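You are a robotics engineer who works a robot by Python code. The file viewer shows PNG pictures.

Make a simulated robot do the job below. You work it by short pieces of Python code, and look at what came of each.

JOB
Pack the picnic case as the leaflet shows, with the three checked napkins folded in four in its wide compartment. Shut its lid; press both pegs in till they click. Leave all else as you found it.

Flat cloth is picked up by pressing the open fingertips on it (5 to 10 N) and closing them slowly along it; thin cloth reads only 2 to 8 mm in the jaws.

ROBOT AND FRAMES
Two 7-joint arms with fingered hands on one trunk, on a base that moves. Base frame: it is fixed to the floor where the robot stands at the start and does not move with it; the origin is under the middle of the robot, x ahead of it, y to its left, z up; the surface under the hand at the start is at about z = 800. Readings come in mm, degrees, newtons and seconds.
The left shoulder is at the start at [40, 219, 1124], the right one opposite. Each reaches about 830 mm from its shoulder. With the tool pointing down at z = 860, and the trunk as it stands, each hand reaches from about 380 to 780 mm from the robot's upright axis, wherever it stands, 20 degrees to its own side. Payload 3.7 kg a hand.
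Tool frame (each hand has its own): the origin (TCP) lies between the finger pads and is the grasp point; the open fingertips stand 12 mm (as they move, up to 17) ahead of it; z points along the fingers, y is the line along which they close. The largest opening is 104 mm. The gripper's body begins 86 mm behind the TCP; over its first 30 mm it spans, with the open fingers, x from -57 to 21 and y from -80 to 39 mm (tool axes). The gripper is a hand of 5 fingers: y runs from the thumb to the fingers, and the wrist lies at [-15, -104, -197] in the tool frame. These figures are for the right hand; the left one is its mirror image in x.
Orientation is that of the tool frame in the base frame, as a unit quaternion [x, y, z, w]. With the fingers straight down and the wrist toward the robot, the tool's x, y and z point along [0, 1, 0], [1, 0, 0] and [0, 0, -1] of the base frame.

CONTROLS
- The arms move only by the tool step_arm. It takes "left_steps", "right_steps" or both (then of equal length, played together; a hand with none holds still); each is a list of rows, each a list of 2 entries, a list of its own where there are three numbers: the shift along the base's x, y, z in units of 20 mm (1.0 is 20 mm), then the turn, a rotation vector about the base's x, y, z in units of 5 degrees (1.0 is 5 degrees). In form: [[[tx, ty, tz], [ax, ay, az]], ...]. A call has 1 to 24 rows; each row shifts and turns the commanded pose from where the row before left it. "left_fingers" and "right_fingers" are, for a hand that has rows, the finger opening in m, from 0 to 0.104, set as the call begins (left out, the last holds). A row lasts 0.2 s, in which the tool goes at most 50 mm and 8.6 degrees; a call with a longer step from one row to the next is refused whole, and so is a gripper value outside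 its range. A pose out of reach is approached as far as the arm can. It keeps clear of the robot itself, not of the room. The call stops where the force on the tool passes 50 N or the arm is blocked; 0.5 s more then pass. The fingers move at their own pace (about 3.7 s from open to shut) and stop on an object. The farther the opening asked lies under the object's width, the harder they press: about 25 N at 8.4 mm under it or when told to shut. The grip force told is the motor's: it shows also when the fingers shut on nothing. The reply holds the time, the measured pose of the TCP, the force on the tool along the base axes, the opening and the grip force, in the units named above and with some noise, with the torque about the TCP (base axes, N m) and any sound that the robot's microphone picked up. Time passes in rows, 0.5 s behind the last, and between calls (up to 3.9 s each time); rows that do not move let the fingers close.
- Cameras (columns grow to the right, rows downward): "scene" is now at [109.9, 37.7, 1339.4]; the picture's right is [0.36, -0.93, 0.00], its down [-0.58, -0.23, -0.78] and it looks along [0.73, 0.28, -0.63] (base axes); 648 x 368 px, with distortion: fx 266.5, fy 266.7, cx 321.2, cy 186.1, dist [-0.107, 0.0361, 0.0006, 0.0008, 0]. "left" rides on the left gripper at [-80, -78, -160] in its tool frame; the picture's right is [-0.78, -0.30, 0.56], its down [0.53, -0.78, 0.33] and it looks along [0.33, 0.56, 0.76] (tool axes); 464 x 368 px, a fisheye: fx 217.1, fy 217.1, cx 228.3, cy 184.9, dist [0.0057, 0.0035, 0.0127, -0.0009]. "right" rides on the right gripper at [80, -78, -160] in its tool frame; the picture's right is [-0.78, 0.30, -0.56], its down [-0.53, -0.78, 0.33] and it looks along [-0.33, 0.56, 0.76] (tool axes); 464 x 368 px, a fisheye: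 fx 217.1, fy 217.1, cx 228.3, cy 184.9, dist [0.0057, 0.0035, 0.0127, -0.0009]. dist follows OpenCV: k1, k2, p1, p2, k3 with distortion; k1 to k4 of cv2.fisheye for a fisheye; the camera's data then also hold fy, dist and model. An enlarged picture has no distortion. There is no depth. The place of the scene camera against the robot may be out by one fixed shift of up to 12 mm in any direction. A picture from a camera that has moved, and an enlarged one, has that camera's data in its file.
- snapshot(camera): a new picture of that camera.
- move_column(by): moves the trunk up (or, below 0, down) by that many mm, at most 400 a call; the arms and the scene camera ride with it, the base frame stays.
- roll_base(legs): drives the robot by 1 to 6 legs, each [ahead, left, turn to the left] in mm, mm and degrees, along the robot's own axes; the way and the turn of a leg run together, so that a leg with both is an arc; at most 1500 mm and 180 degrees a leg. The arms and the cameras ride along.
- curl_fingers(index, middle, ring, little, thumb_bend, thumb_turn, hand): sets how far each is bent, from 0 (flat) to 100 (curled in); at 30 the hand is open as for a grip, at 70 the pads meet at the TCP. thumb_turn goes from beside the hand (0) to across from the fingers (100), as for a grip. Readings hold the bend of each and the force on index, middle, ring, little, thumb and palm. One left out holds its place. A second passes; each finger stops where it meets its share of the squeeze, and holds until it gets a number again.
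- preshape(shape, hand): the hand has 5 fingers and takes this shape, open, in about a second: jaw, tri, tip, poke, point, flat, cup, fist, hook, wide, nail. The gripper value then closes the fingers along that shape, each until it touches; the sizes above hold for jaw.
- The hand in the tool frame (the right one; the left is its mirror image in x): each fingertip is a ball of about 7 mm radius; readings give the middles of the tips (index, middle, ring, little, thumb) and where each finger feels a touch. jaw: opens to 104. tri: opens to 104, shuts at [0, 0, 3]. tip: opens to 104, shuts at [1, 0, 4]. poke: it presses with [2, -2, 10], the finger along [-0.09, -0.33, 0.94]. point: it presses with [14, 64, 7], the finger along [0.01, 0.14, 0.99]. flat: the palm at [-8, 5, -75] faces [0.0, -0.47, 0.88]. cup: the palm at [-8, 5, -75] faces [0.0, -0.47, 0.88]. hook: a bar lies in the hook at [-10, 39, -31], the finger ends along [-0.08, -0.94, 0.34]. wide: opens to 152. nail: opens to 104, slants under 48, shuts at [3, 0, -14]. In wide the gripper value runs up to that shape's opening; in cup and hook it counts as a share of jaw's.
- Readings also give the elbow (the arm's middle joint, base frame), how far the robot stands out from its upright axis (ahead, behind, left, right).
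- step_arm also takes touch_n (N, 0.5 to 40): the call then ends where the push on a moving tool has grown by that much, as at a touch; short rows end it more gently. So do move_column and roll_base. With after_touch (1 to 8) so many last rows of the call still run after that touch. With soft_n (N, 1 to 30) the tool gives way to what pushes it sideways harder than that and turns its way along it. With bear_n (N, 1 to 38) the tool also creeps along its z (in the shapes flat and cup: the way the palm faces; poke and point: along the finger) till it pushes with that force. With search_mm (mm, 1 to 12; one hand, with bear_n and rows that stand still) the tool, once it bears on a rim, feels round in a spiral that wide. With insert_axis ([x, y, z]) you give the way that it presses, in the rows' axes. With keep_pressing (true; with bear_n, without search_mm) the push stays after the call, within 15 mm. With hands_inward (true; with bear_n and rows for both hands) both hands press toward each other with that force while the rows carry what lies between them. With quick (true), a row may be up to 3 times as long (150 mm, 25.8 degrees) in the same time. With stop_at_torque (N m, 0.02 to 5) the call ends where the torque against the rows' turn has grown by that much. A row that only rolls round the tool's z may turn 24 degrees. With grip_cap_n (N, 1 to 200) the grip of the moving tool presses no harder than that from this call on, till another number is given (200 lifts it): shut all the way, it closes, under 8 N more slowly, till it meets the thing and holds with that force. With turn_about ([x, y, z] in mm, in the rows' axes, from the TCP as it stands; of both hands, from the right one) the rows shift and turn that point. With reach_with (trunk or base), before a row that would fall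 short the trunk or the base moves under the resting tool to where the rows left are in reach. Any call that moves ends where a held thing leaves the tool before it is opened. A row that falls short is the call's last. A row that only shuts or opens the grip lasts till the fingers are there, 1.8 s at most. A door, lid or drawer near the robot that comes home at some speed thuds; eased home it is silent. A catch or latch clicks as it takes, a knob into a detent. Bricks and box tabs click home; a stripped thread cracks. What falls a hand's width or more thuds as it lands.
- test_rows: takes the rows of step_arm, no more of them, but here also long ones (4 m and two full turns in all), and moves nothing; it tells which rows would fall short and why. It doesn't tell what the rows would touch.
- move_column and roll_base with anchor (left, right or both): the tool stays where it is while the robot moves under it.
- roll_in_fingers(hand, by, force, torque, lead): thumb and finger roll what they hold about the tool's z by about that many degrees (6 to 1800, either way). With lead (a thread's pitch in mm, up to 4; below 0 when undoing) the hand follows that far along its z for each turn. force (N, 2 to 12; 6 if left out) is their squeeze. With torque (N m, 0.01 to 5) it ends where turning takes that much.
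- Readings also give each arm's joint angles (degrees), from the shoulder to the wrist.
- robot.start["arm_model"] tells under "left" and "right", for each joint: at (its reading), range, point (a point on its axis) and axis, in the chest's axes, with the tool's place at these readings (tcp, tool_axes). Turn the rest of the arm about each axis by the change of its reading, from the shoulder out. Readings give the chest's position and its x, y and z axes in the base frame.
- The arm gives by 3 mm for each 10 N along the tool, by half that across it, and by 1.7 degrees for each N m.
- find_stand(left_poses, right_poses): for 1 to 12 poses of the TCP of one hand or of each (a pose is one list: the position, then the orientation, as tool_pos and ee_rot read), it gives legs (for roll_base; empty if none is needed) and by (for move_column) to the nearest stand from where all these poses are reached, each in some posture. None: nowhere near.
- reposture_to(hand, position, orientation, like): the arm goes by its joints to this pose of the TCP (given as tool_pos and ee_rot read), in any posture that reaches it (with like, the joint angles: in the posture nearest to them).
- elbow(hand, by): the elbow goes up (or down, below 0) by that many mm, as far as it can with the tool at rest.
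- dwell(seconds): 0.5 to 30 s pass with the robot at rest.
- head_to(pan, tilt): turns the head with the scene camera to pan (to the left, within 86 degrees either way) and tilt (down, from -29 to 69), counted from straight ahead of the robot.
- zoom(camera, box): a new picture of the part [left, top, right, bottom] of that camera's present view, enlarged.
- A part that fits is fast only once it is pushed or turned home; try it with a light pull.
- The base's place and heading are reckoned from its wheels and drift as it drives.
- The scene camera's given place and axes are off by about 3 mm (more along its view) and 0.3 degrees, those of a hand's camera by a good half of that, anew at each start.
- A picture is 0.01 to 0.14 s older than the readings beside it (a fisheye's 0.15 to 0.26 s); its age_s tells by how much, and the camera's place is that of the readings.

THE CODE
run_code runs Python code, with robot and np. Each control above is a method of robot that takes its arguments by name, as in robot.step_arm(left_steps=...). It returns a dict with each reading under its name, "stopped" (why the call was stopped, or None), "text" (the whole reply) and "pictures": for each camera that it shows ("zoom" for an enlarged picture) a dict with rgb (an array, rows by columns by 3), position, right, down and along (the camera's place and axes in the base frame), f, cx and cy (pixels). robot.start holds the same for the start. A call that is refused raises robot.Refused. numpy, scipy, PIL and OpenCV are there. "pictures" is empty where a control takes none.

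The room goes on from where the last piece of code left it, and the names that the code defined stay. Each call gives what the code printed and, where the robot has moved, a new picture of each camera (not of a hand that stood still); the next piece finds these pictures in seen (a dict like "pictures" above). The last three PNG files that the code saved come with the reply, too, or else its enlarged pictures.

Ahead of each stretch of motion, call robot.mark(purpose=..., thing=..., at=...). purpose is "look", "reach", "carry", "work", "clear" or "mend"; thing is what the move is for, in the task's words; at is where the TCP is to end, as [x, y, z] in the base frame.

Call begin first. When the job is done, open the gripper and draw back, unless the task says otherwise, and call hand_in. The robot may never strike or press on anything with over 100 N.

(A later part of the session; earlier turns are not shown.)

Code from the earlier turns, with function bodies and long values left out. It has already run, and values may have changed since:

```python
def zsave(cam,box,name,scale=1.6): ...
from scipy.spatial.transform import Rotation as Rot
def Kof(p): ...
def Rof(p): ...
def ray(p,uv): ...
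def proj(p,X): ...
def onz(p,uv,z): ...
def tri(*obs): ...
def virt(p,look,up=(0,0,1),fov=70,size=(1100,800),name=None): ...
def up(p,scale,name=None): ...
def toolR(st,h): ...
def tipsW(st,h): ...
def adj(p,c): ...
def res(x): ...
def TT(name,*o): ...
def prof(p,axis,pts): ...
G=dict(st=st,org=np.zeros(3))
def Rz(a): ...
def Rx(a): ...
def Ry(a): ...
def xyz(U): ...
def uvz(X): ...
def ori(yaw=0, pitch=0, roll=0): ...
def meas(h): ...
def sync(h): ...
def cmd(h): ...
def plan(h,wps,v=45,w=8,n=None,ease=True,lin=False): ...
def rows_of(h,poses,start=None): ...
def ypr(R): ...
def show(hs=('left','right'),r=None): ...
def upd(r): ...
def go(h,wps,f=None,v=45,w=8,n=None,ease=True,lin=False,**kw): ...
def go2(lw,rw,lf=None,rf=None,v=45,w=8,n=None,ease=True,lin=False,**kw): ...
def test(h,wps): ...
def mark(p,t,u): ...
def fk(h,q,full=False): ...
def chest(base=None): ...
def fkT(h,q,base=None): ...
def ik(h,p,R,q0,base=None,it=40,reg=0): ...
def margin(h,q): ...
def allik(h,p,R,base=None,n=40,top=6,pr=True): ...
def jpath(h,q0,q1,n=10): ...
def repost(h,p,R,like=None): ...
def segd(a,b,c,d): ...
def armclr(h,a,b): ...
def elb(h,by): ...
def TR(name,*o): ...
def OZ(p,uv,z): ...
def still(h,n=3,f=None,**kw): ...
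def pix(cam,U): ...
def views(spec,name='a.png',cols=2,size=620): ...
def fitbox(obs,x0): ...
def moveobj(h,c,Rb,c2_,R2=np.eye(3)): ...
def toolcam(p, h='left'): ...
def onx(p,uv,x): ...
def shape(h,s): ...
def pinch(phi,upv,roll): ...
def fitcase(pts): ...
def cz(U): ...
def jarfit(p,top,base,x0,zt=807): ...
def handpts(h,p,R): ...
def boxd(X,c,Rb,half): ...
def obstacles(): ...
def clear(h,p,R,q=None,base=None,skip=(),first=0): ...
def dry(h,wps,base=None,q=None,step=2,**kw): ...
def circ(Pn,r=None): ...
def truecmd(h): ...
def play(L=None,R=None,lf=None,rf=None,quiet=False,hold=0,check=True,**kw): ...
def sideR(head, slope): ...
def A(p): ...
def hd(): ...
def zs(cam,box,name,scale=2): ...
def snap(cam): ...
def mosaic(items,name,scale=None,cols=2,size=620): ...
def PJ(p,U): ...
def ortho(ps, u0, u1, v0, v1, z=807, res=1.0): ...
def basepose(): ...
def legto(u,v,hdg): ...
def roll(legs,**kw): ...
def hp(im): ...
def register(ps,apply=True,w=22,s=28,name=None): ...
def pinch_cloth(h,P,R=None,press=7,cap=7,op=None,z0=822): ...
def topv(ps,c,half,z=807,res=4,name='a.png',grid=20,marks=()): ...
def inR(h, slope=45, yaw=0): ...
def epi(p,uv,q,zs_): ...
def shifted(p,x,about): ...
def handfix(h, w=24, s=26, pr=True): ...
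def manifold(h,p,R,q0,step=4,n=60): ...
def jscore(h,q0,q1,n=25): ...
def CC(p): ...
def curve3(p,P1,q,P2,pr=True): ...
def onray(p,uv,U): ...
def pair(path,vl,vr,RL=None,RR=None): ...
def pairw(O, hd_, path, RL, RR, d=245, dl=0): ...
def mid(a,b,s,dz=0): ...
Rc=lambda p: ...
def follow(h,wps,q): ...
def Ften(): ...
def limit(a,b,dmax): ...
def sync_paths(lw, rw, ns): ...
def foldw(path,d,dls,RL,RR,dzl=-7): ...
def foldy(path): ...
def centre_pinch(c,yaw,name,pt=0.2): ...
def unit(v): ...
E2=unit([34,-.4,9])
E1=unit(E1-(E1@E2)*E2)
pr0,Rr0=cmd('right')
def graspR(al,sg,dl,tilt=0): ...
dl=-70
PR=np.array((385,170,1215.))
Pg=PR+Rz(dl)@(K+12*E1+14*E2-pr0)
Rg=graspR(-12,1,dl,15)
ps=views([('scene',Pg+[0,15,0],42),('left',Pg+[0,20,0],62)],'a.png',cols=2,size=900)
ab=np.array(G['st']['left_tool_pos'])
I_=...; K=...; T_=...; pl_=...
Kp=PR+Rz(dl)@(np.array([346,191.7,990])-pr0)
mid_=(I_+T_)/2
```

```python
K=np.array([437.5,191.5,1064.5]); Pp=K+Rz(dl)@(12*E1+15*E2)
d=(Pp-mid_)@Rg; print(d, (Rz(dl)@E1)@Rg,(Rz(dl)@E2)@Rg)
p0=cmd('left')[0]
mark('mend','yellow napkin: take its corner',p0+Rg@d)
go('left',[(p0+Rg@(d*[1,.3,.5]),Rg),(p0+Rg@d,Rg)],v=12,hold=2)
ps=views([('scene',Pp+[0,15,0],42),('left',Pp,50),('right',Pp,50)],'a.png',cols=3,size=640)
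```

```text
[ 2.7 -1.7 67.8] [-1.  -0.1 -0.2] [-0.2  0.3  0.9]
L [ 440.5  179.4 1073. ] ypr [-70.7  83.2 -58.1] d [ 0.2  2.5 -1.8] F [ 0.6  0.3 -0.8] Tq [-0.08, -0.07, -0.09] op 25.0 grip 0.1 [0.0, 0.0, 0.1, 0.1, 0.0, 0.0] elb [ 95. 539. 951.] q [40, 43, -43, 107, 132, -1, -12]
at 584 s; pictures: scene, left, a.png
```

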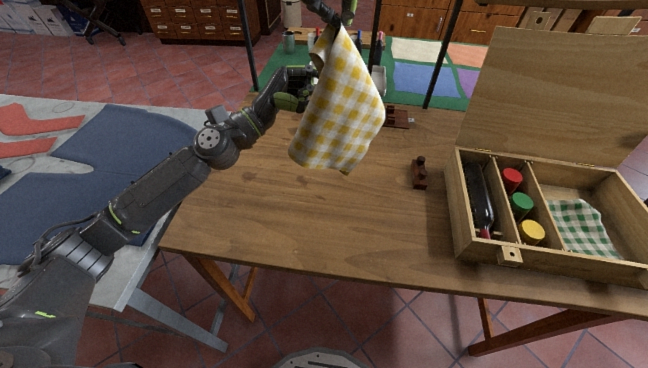

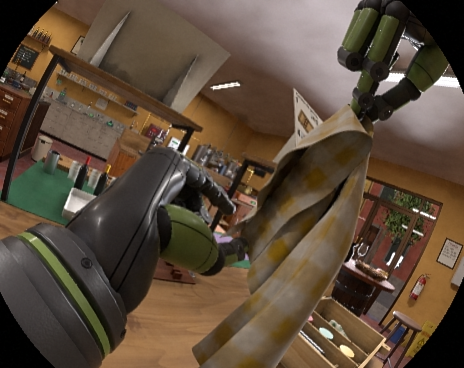

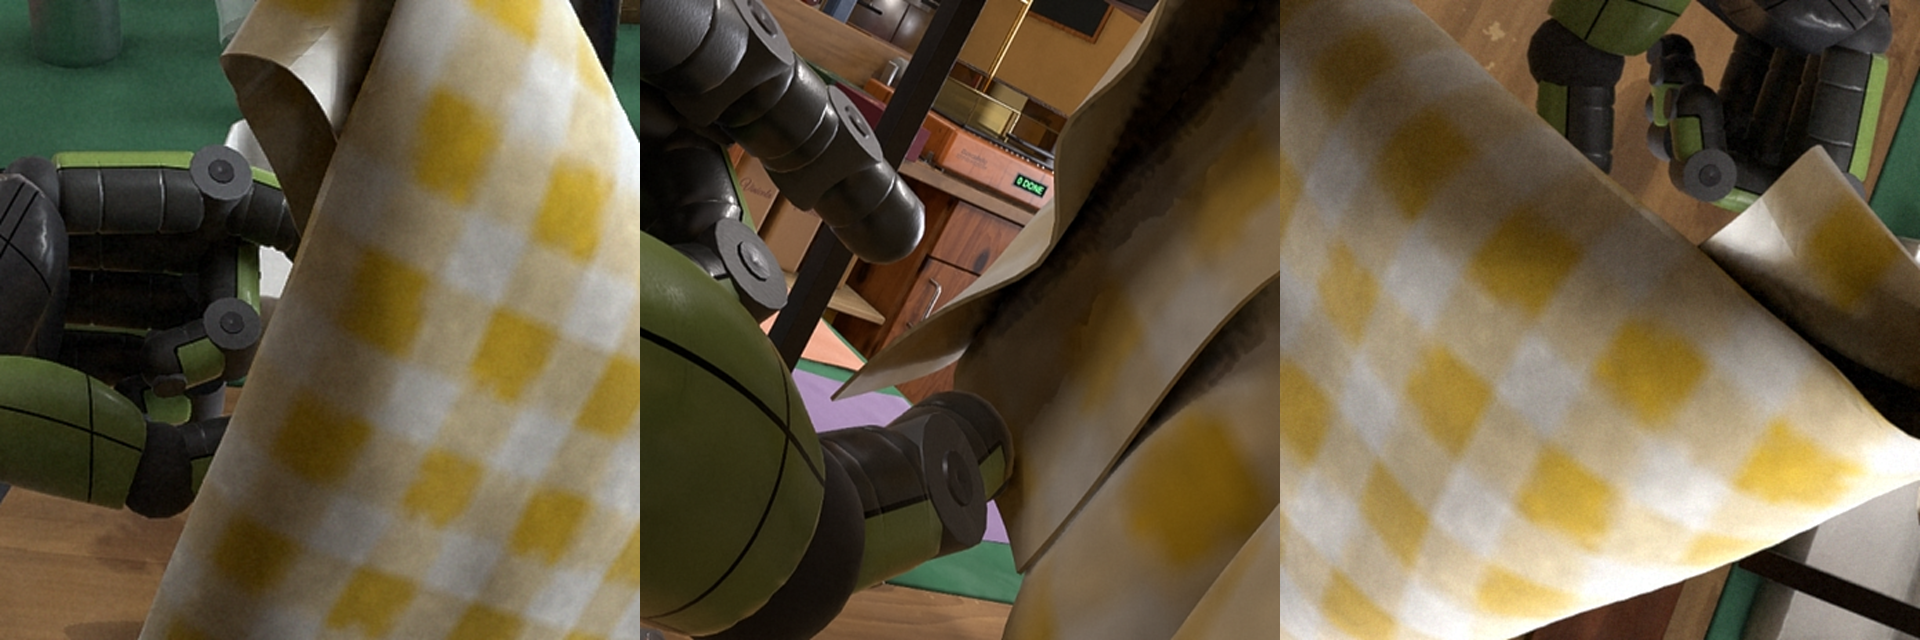

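```python
pl2=shifted(ps[1],np.r_[G['RT']@np.array([-3.6,0,5.]),0,0,0],np.array(G['st']['left_tool_pos']))
K=TR('K',(pl_,(1303,508)),(pl2,(833,398)))
B1=TR('bend',(pl_,(1507,383)),(pl2,(1052,245)))
m=meas('left'); t0=m[0]+[-3.6,0,5]
print('K tool',((K-t0)@m[1]).round(1),'bend',((B1-t0)@m[1]).round(1))
```

```text
K [ 459.2  165.8 1055.4] [1.1 1.1]
bend [ 434.8  161.9 1097.5] [1. 1.]
K tool [27.9  4.5 19.9] bend [-20.7   5.5  15.3]
at 584 s; pictures: none, as the robot has not moved
```

```python
print(PJ(pl2,(437.5,191.5,1064.5)))
for n,a,b in (('K',(1303,508),(833,398)),('bend',(1507,383),(1052,245)),('bend2',(1530,285),(1070,130)),('corner2',(1457,667),(1022,572)),('sq',(1540,472),(1100,345))):
    X=TR(n,(pl_,a),(pl2,b)); print('   tool',((X-t0)@m[1]).round(1))
a=uvz(CC(pl2)['position']); b=onray(pl2,(833,398),(437.5,191.5,1064.5))
for s in (.8,.9,1,1.1,1.2): X=a+(b-a)*s; print(X.round(1),((X-t0)@m[1]).round(1),PJ(pl_,X).round())
print(np.linalg.norm(np.array([459.2,165.8,1055.4])-B1))
ps2=views([('left',Pp,110),('scene',Pp+[0,0,-30],90)],'a.png',cols=2,size=900)
```

```text
[802.6 374. ]
K [ 459.2  165.8 1055.4] [1.1 1.1]
   tool [27.9  4.5 19.9]
bend [ 434.8  161.9 1097.5] [1. 1.]
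   tool [-20.7   5.5  15.3]
bend2 [ 434.3  170.5 1115. ] [1.4 1.4]
   tool [-34.3  15.7   5.8]
corner2 [ 442.8  120.4 1038.8] [0.1 0.1]
   tool [ 25.9 -25.5  61.1]
sq [ 431.3  145.  1085.6] [0.4 0.4]
   tool [-15.2  -6.4  31.7]
[ 405.9  211.5 1073.9] [ -6.4 -22.7 -38.1] [1370.  541.]
[ 419.8  199.5 1068.8] [  2.8 -15.7 -22.9] [1348.  534.]
[ 433.7  187.5 1063.7] [12.  -8.8 -7.7] [1329.  528.]
[ 447.6  175.5 1058.6] [21.2 -1.9  7.6] [1312.  523.]
[ 461.5  163.5 1053.4] [30.3  5.  22.8] [1298.  518.]
48.84061606393643
at 584 s; pictures: a.png
```

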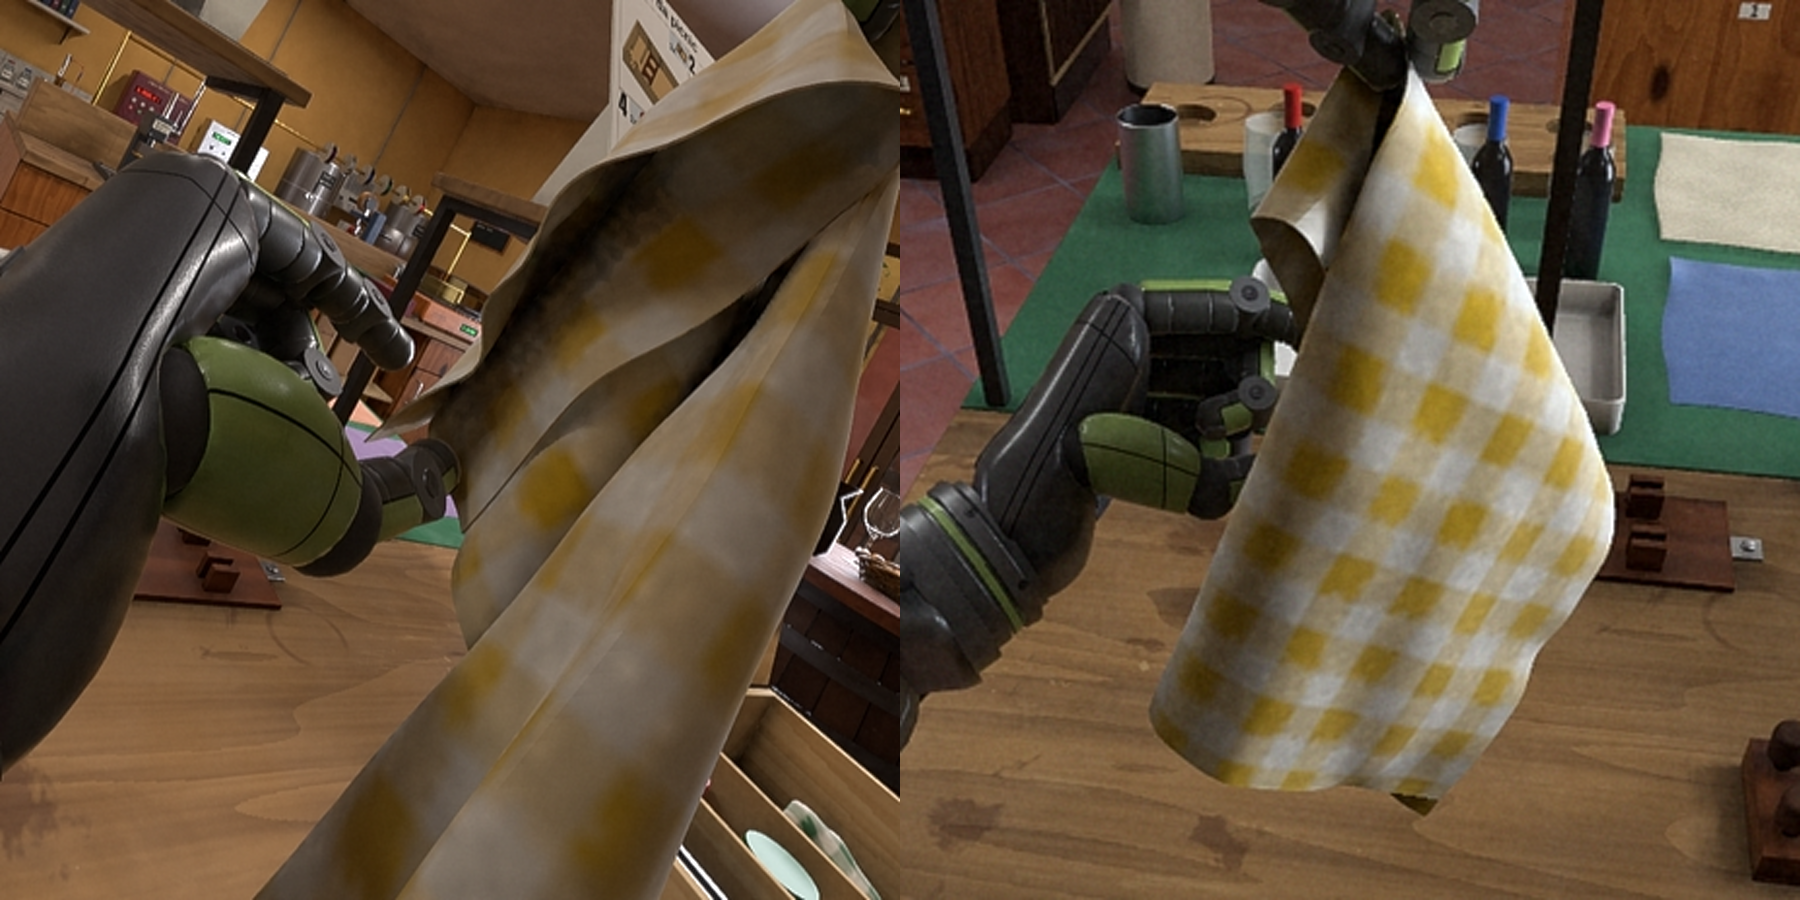

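```python
pl3=shifted(ps2[0],np.r_[G['RT']@np.array([-3.6,0,5.]),0,0,0],np.array(G['st']['left_tool_pos']))
e=curve3(pl3,[(365,440),(420,400),(455,382),(480,358),(483,305),(520,265),(560,195),(610,160),(700,125)],ps2[1],[(1330,440),(1315,390),(1300,340),(1283,292),(1262,250),(1252,222),(1262,216),(1290,222),(1315,245),(1325,270)])
print([((np.array(x)-t0)@m[1]).round(1) for x in e])
for s in (.95,1,1.05,1.1,1.15,1.2): X=a+(b-a)*s; print(X.round(1),((X-t0)@m[1]).round(1),PJ(ps2[1],X).round())
print(PJ(ps2[1],t0+m[1]@[0,19.8,4.6]),PJ(ps2[1],t0+m[1]@[0,-19.6,2.6]))
print('dist to right pinch',[round(np.linalg.norm(a+(b-a)*s-(meas('right')[0]+meas('right')[1]@[1.7,-11,1]+[-4,0,-5])),1) for s in (.95,1,1.05,1.1,1.15,1.2)],np.linalg.norm(np.array([346,191.7,990])-(pr0+Rr0@[1.7,-11,1]+[-4,0,-5])))
```

```text
(365, 440) [ 434.8  187.2 1063.7] 0.1 
   (420, 400) [ 421.5  188.7 1083. ] 0.1 
   (455, 382) [ 413.3  188.8 1092.1] 0.1 
   (480, 358) [ 408.8  190.  1100.9] 0.2 
   (483, 305) [ 411.8  194.3 1112.3] 0.1 
   (520, 265) [ 405.3  196.2 1124.4] 0.2 
   (560, 195) [ 411.4  189.6 1144.5] 0.0 
   (610, 160) [ 399.3  193.3 1154.4] 0.1 
   (700, 125) [ 380.6  195.7 1164.3] 0.1 
[array([12.5, -8. , -7.2]), array([-10.3,  -8.7, -12.9]), array([-22.1, -10.7, -15.4]), array([-31.7,  -9.7, -18.2]), array([-39. ,  -0.4, -22.4]), array([-52.3,   0.8, -26.6]), array([-67.4,  15.3, -19.9]), array([-81.2,  11. , -27. ]), array([-98.6,   1.1, -34.3])]
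[ 426.8  193.5 1066.2] [  7.4 -12.3 -15.3] [1308.  437.]
[ 433.7  187.5 1063.7] [12.  -8.8 -7.7] [1327.  434.]
[ 440.7  181.5 1061.1] [16.6 -5.4 -0. ] [1345.  432.]
[ 447.6  175.5 1058.6] [21.2 -1.9  7.6] [1362.  430.]
[ 454.6  169.5 1056. ] [25.8  1.5 15.2] [1380.  427.]
[ 461.5  163.5 1053.4] [30.3  5.  22.8] [1396.  425.]
[1359.9  347.5] [1359.   446.3]
dist to right pinch [np.float64(154.9), np.float64(158.4), np.float64(162.4), np.float64(166.9), np.float64(171.8), np.float64(177.0)] 160.20323822083802
at 584 s; pictures: none, as the robot has not moved
```

```python
p0=cmd('left')[0]
go('left',[(p0+Rg@np.array([0,-2,4.]),Rg)],v=5,f=0,grip_cap_n=11,hold=5,ease=False,check=False)
print(G['st']['left_fingertips'])
ps=views([('left',Pp,50),('scene',Pp+[0,15,0],42)],'a.png',cols=2,size=760)
```

```text
L [ 439.5  175.4 1071.4] ypr [-70.6  83.  -58.1] d [-0.1  2.8 -2.1] F [ 0.6  0.3 -0.6] Tq [-0.06, -0.04, -0.09] op 0.0 grip 10.5 [0.0, 0.1, 0.0, 0.1, 0.0, 0.0] elb [ 96. 538. 950.] q [40, 43, -43, 107, 132, 0, -12]
[[-0.8, 4.7, 3.3], [8.8, -4.5, -46.6], [24.7, -7.3, -54.4], [35.6, -7.9, -62.1], [-0.5, -8.0, 4.7]]
at 586 s; pictures: scene, left, a.png
```

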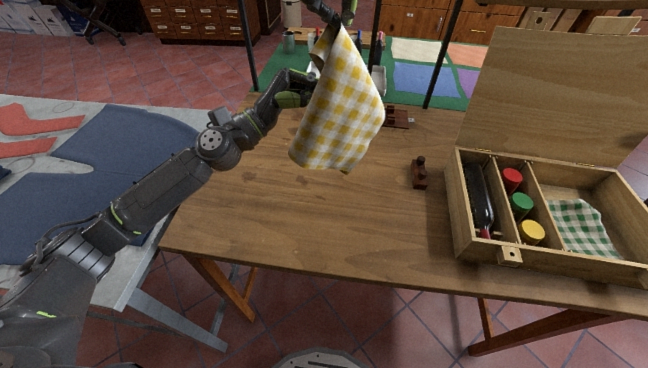

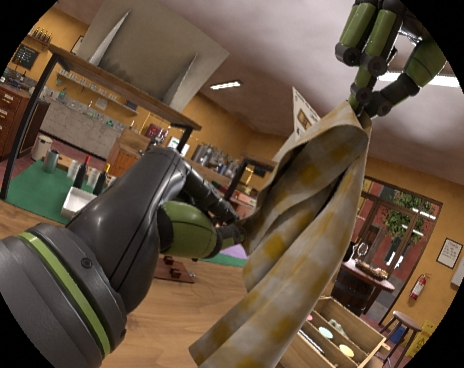

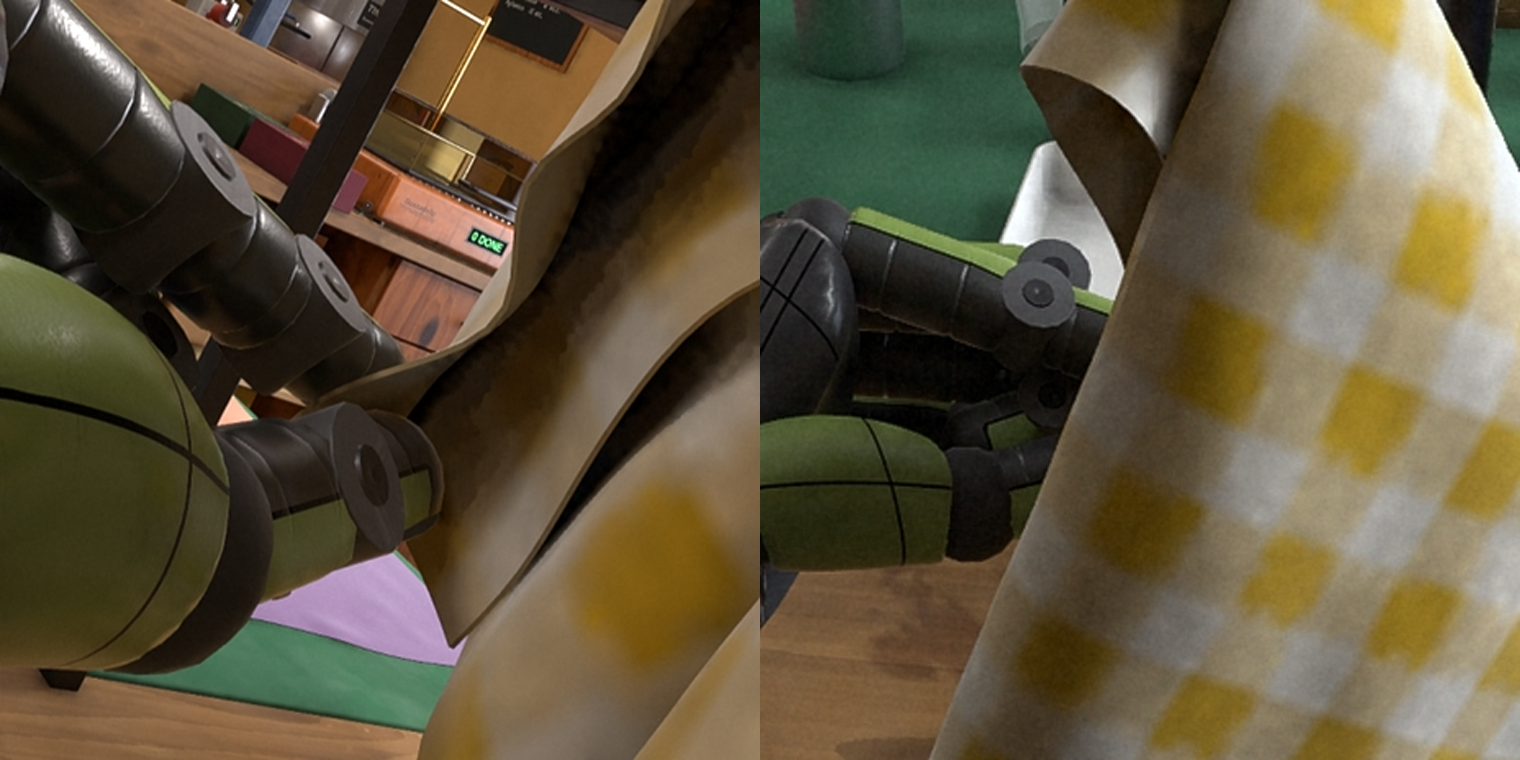

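```python
lw=[((441,205,1115),Rot.from_rotvec(Rot.from_matrix(inR('left',48,0)@Rg.T).as_rotvec()*.5).as_matrix()@Rg),((440,228,1175),inR('left',48,0))]
rw=[((388,140,1190),ori(65,-3,-15)),((398,115,1150),ori(45,5,15))]
a,b=sync_paths(lw,rw,[6,6]); print([round(np.linalg.norm(x[0]-y[0])) for x,y in zip(a,b)])
test('left',lw); test('right',rw)
mark('mend','yellow napkin: pass it to the left hand',(440,228,1175))
play(a,b)
ps=views([('scene',(420,170,1100),100),('left',(440,228,1175),60)],'a.png',cols=2,size=760)
```

```text
[148, 141, 133, 126, 120, 114, 110, 108, 107, 108, 113, 120, 123]
left every row is in reach
left fingertips at the last pose, as now bent (base frame): [[329.0, 379.0, 1171.0], [303.0, 420.0, 1209.0], [295.0, 434.0, 1203.0], [290.0, 445.0, 1200.0], [316.0, 376.0, 1169.0]]
right every row is in reach
right fingertips at the last pose, as now bent (base frame): [[321.0, 256.0, 1148.0], [344.0, 242.0, 1204.0], [359.0, 233.0, 1206.0], [369.0, 225.0, 1207.0], [319.0, 242.0, 1146.0]]
L [ 440.5  230.4 1172.5] ypr [  0.2  -0.1 -41.6] d [ 0.5  2.4 -2.5] F [ 0.9 -0.  -0.4] Tq [-0.03, 0.08, -0.1] op 0.0 grip 10.4 [0.1, 0.0, 0.1, 0.0, 0.0, 0.0] elb [  78.  515. 1341.] q [149, 37, -142, 94, 148, -30, 38]
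R [ 399.   114.9 1150.3] ypr [45.   5.  14.8] d [ 1.  -0.1  0.3] F [-0.9  0.1  0.1] Tq [-0.04, -0.11, -0.05] op 0.0 grip 14.3 [0.0, 0.1, 0.0, 0.0, 0.0, 0.2] elb [ 198. -246. 1238.] q [113, 30, -86, 86, 110, -63, 20]
at 591 s; pictures: scene, right, left, a.png
```

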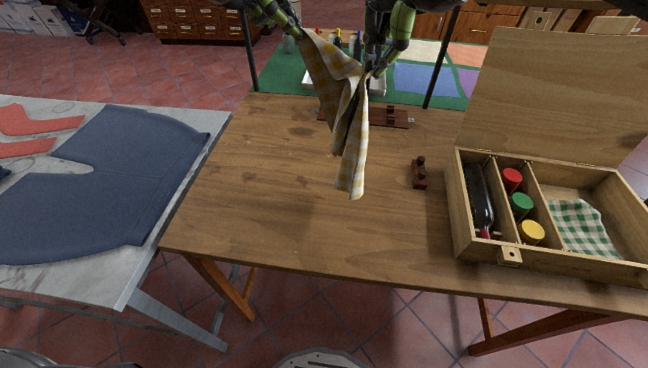

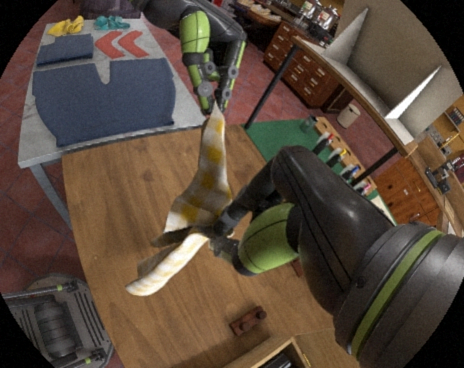

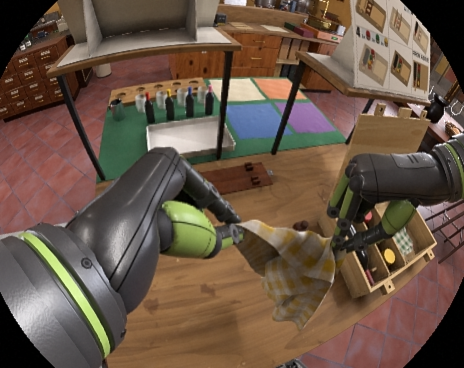

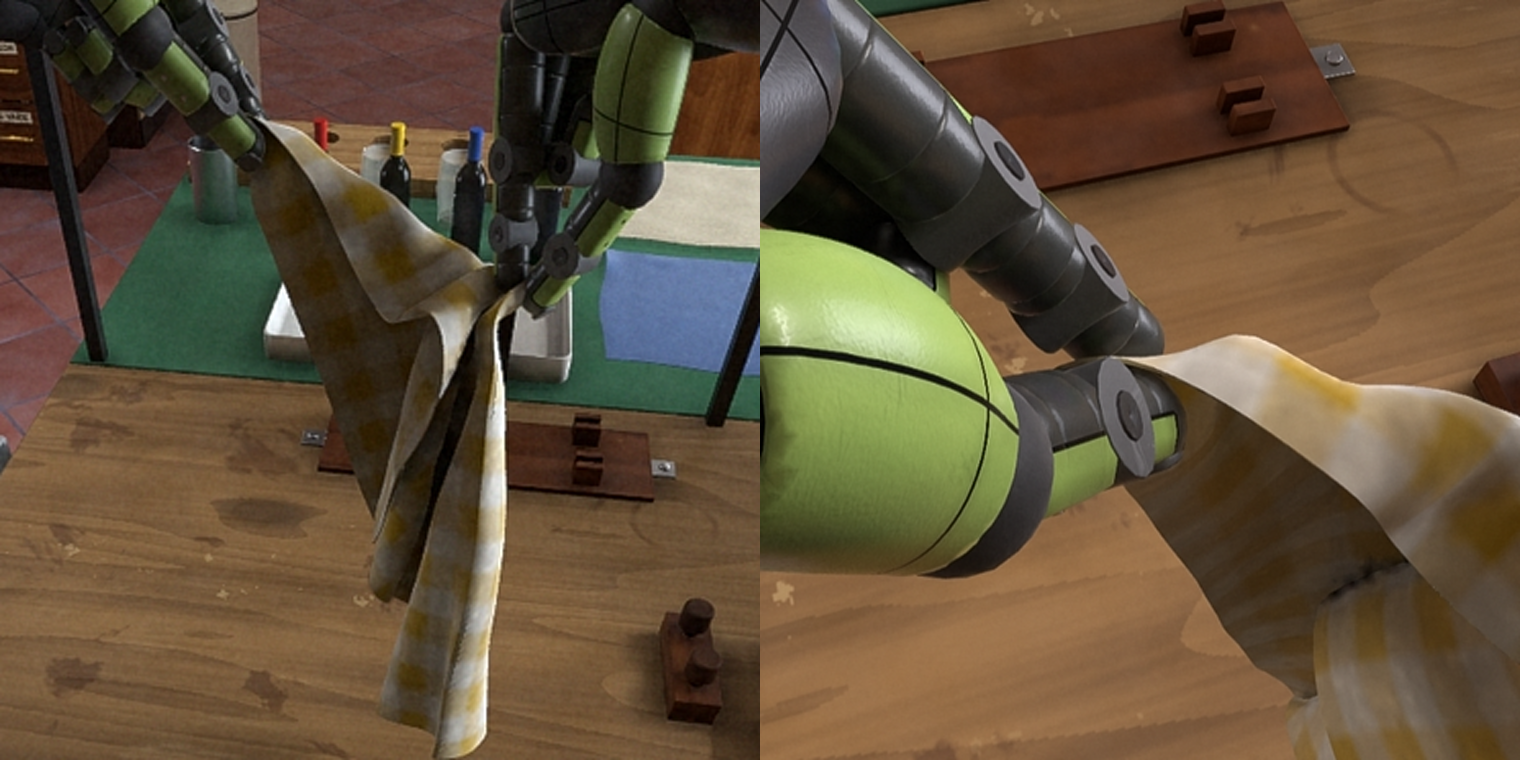

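```python
mark('mend','yellow napkin: let it hang from one corner',(430,225,1240))
play([cmd('left')]*3,[cmd('right')]*3,rf=24,quiet=True)
lw=[((438,232,1200),inR('left',52,0)),((430,228,1240),inR('left',62,0))]
rw=[((400,70,1135),ori(28,4,32)),((405,25,1030),inR('right',35,8))]
a,b=sync_paths(lw,rw,[4,6]); play(a,b,hold=8)
ps=views([('scene',(425,210,1030),110),('right',(425,210,1020),115),('left',(425,220,1000),90)],'a.png',cols=3,size=640)
```

```text
L [ 429.9  229.7 1237.8] ypr [  0.2  -0.  -27.5] d [-0.1  1.7 -2.2] F [ 0.3  0.2 -0.2] Tq [-0.02, 0.05, -0.04] op 0.0 grip 11.0 [0.1, 0.1, 0.0, 0.0, 0.0, 0.0] elb [  87.  498. 1349.] q [147, 34, -125, 84, 128, -54, 49]
R [ 405.4   25.6 1029.7] ypr [ 8.7  0.6 54.9] d [ 0.4  0.6 -0.3] F [-0.9 -0.1  1.2] Tq [-0.19, -0.01, -0.07] op 23.9 grip 0.0 [0.1, 0.1, 0.0, 0.0, 0.0, 0.0] elb [ 118. -367. 1135.] q [93, 59, -93, 108, 103, -27, 54]
at 597 s; pictures: scene, right, left, a.png
```

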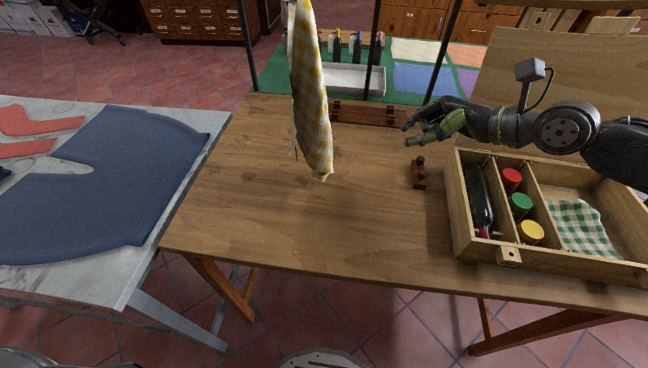

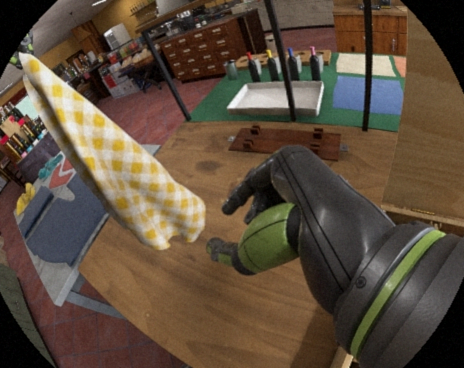

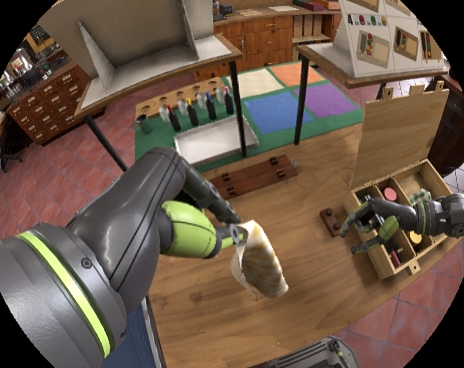

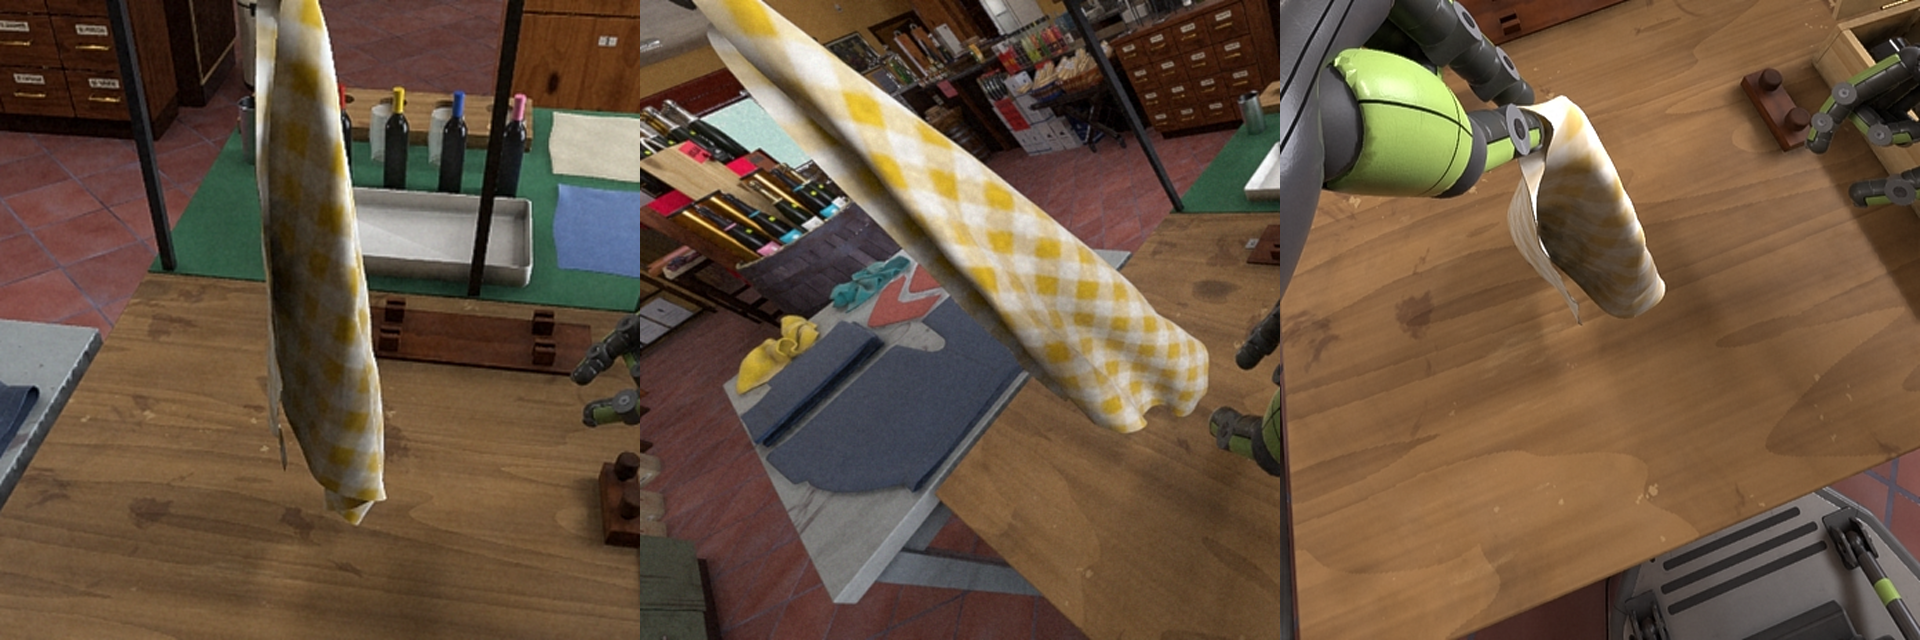

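```python
fl=handfix('left')
ps=views([('scene',(410,215,950),45),('left',(410,220,980),45)],'a.png',cols=2,size=900)
qL=np.array(G['st']['left_joint angles'])
for P in ((430,228,1240),(420,260,1240)):
  for yaw in (0,30,60,-30,-60):
    for sl,pt in ((100,0),(120,0),(120,20),(135,20)):
        R=ori(yaw,pt,sl-90); q,e,m_=follow('left',[(P,R)],qL); print(P,yaw,sl,pt,e,m_,q.round())
```

```text
left marks 9 shift [-2.6  0.7  0.5] turn [-0.1  0.3 -0.3] res [ 0.9  0.5  0.1  3.2 19.6  2.4  0.2  0.2  8.2]
(430, 228, 1240) 0 100 0 0 17 [ 151.   13. -130.   73.  118.  -73.   40.]
(430, 228, 1240) 0 120 0 0 13 [ 151.    3. -134.   70.  113.  -79.   35.]
(430, 228, 1240) 0 120 20 0 9 [ 161.    8. -138.   94.   97.  -59.   53.]
(430, 228, 1240) 0 135 20 0 8 [ 161.    2. -139.   93.   93.  -63.   48.]
(430, 228, 1240) 30 100 0 0 9 [ 149.    1. -138.   61.  122.  -87.   61.]
(430, 228, 1240) 30 120 0 0 5 [ 141.  -11. -142.   44.  118. -101.   45.]
(430, 228, 1240) 30 120 20 0 4 [ 154.   -9. -143.   73.  108.  -82.   61.]
(430, 228, 1240) 30 135 20 0 2 [ 150.  -14. -145.   66.  106.  -89.   49.]
(430, 228, 1240) 60 100 0 0 1 [ 140.  -11. -146.   38.  127. -107.   75.]
(430, 228, 1240) 60 120 0 52 0 [ 134.  -12. -147.   32.  119. -115.   63.]
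(430, 228, 1240) 60 120 20 0 1 [ 133.  -20. -146.   33.  104. -114.   59.]
(430, 228, 1240) 60 135 20 20 0 [ 126.  -23. -147.   23.   96. -115.   41.]
(430, 228, 1240) -30 100 0 0 23 [ 145.   24. -120.   75.  121.  -67.   11.]
(430, 228, 1240) -30 120 0 0 18 [ 152.   18. -126.   84.  109.  -64.   15.]
(430, 228, 1240) -30 120 20 0 13 [ 157.   29. -130.  102.   92.  -42.   29.]
(430, 228, 1240) -30 135 20 0 9 [ 161.   23. -135.  107.   79.  -43.   34.]
(430, 228, 1240) -60 100 0 0 24 [ 135.   29. -107.   68.  130.  -72.  -24.]
(430, 228, 1240) -60 120 0 0 23 [ 143.   32. -114.   86.  115.  -59.  -18.]
(430, 228, 1240) -60 120 20 0 23 [ 138.   45. -109.   96.  115.  -42.  -25.]
(430, 228, 1240) -60 135 20 0 22 [ 145.   45. -118.  105.   99.  -32.  -18.]
(420, 260, 1240) 0 100 0 0 16 [ 153.   18. -131.   78.  117.  -72.   39.]
(420, 260, 1240) 0 120 0 0 12 [ 153.    8. -135.   76.  111.  -78.   36.]
(420, 260, 1240) 0 120 20 0 7 [ 163.   13. -139.   99.   94.  -58.   53.]
(420, 260, 1240) 0 135 20 0 7 [ 163.    7. -140.   99.   90.  -63.   49.]
(420, 260, 1240) 30 100 0 0 8 [ 152.    6. -139.   68.  121.  -85.   61.]
(420, 260, 1240) 30 120 0 0 5 [ 145.   -5. -142.   54.  117.  -98.   48.]
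(420, 260, 1240) 30 120 20 0 3 [ 157.   -4. -144.   80.  107.  -80.   62.]
(420, 260, 1240) 30 135 20 0 2 [ 153.  -10. -145.   75.  104.  -86.   51.]
(420, 260, 1240) 60 100 0 0 1 [ 145.   -5. -146.   49.  126. -103.   77.]
(420, 260, 1240) 60 120 0 24 0 [ 133.  -12. -147.   29.  117. -115.   57.]
(420, 260, 1240) 60 120 20 0 0 [ 140.  -14. -147.   47.  108. -109.   64.]
(420, 260, 1240) 60 135 20 8 0 [ 132.  -18. -147.   36.  100. -115.   47.]
(420, 260, 1240) -30 100 0 0 23 [ 147.   29. -120.   79.  120.  -67.    9.]
(420, 260, 1240) -30 120 0 0 17 [ 153.   23. -127.   88.  108.  -64.   14.]
(420, 260, 1240) -30 120 20 0 11 [ 159.   35. -131.  105.   92.  -43.   25.]
(420, 260, 1240) -30 135 20 0 7 [ 163.   29. -135.  111.   78.  -43.   31.]
(420, 260, 1240) -60 100 0 0 24 [ 136.   34. -107.   71.  130.  -73.  -26.]
(420, 260, 1240) -60 120 0 0 23 [ 145.   37. -114.   89.  115.  -60.  -20.]
(420, 260, 1240) -60 120 20 0 23 [ 139.   51. -108.   98.  117.  -44.  -29.]
(420, 260, 1240) -60 135 20 0 21 [ 146.   51. -117.  107.  102.  -35.  -24.]
at 597 s; pictures: a.png
```

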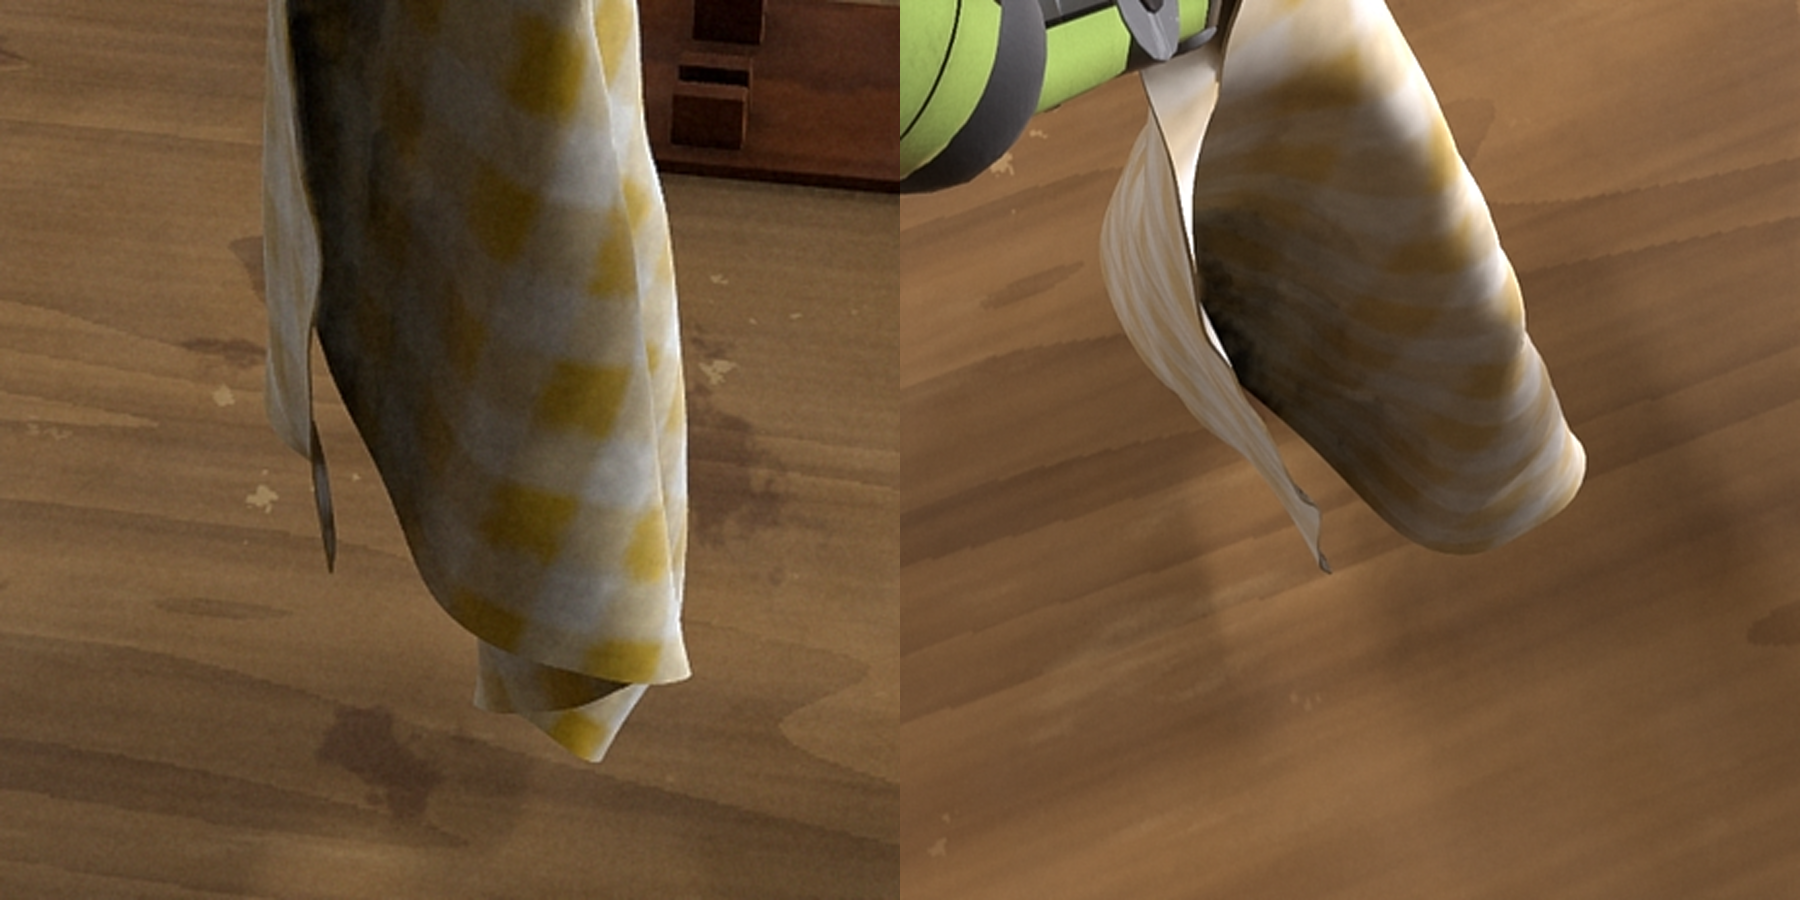

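```python
lw=[((425,255,1235),ori(0,12,38))]
test('left',lw)
mark('mend','yellow napkin: unroll its hanging corner',(425,255,1235))
go('left',lw,v=20,w=7,hold=8)
ps=views([('scene',(425,235,1030),110),('right',(425,235,1020),115),('left',(425,250,1000),90)],'a.png',cols=3,size=640)
```

```text
left every row is in reach
left fingertips at the last pose, as now bent (base frame): [[304.0, 402.0, 1229.0], [296.0, 368.0, 1284.0], [289.0, 375.0, 1298.0], [285.0, 381.0, 1309.0], [291.0, 402.0, 1229.0]]
L [ 425.1  257.4 1233.8] ypr [ 0.6 12.4 38.5] d [ 0.1  2.4 -1.2] F [-1.1  0.4  1. ] Tq [-0.11, 0.01, -0.1] op 0.0 grip 11.0 [0.1, 0.0, 0.0, 0.0, 0.1, 0.0] elb [ 103.  397. 1388.] q [149, 15, -122, 90, 86, -82, 45]
at 602 s; pictures: scene, left, a.png
```

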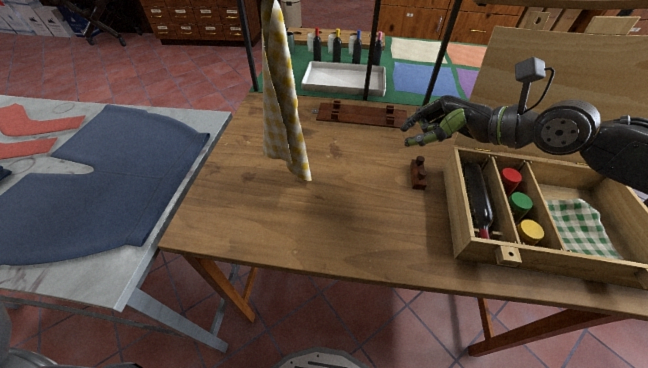

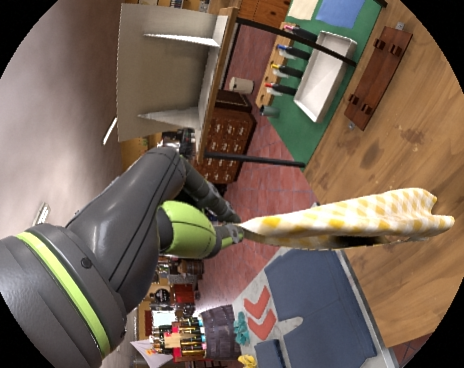

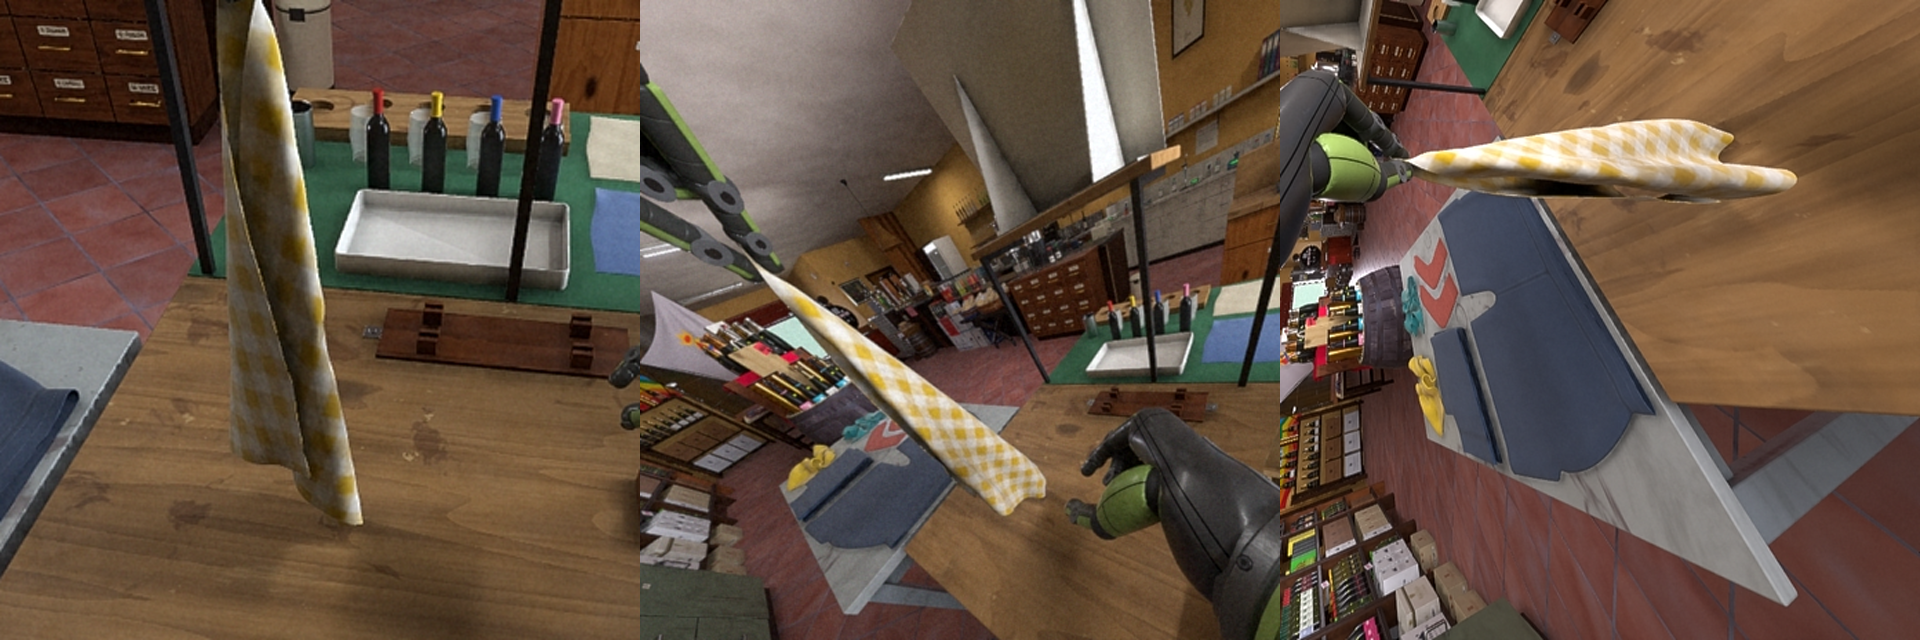

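```python
fl=handfix('left'); fx=handfix('right')
ps=views([('scene',(400,240,960),32),('left',(400,240,970),42),('right',(400,240,960),42)],'a.png',cols=3,size=640)
```

```text
left marks 8 shift [-1.9  3.4  0.2] turn [-0.1  0.2  0.3] res [ 0.2  0.5  4.   0.8  0.5  0.3  0.6 17.1]
right marks 9 shift [-4.1  4.9 -5.6] turn [-0.6  0.8 -0.2] res [0.1 0.7 0.5 0.4 0.9 0.4 5.2 0.9 0.2]
at 604 s; pictures: a.png
```

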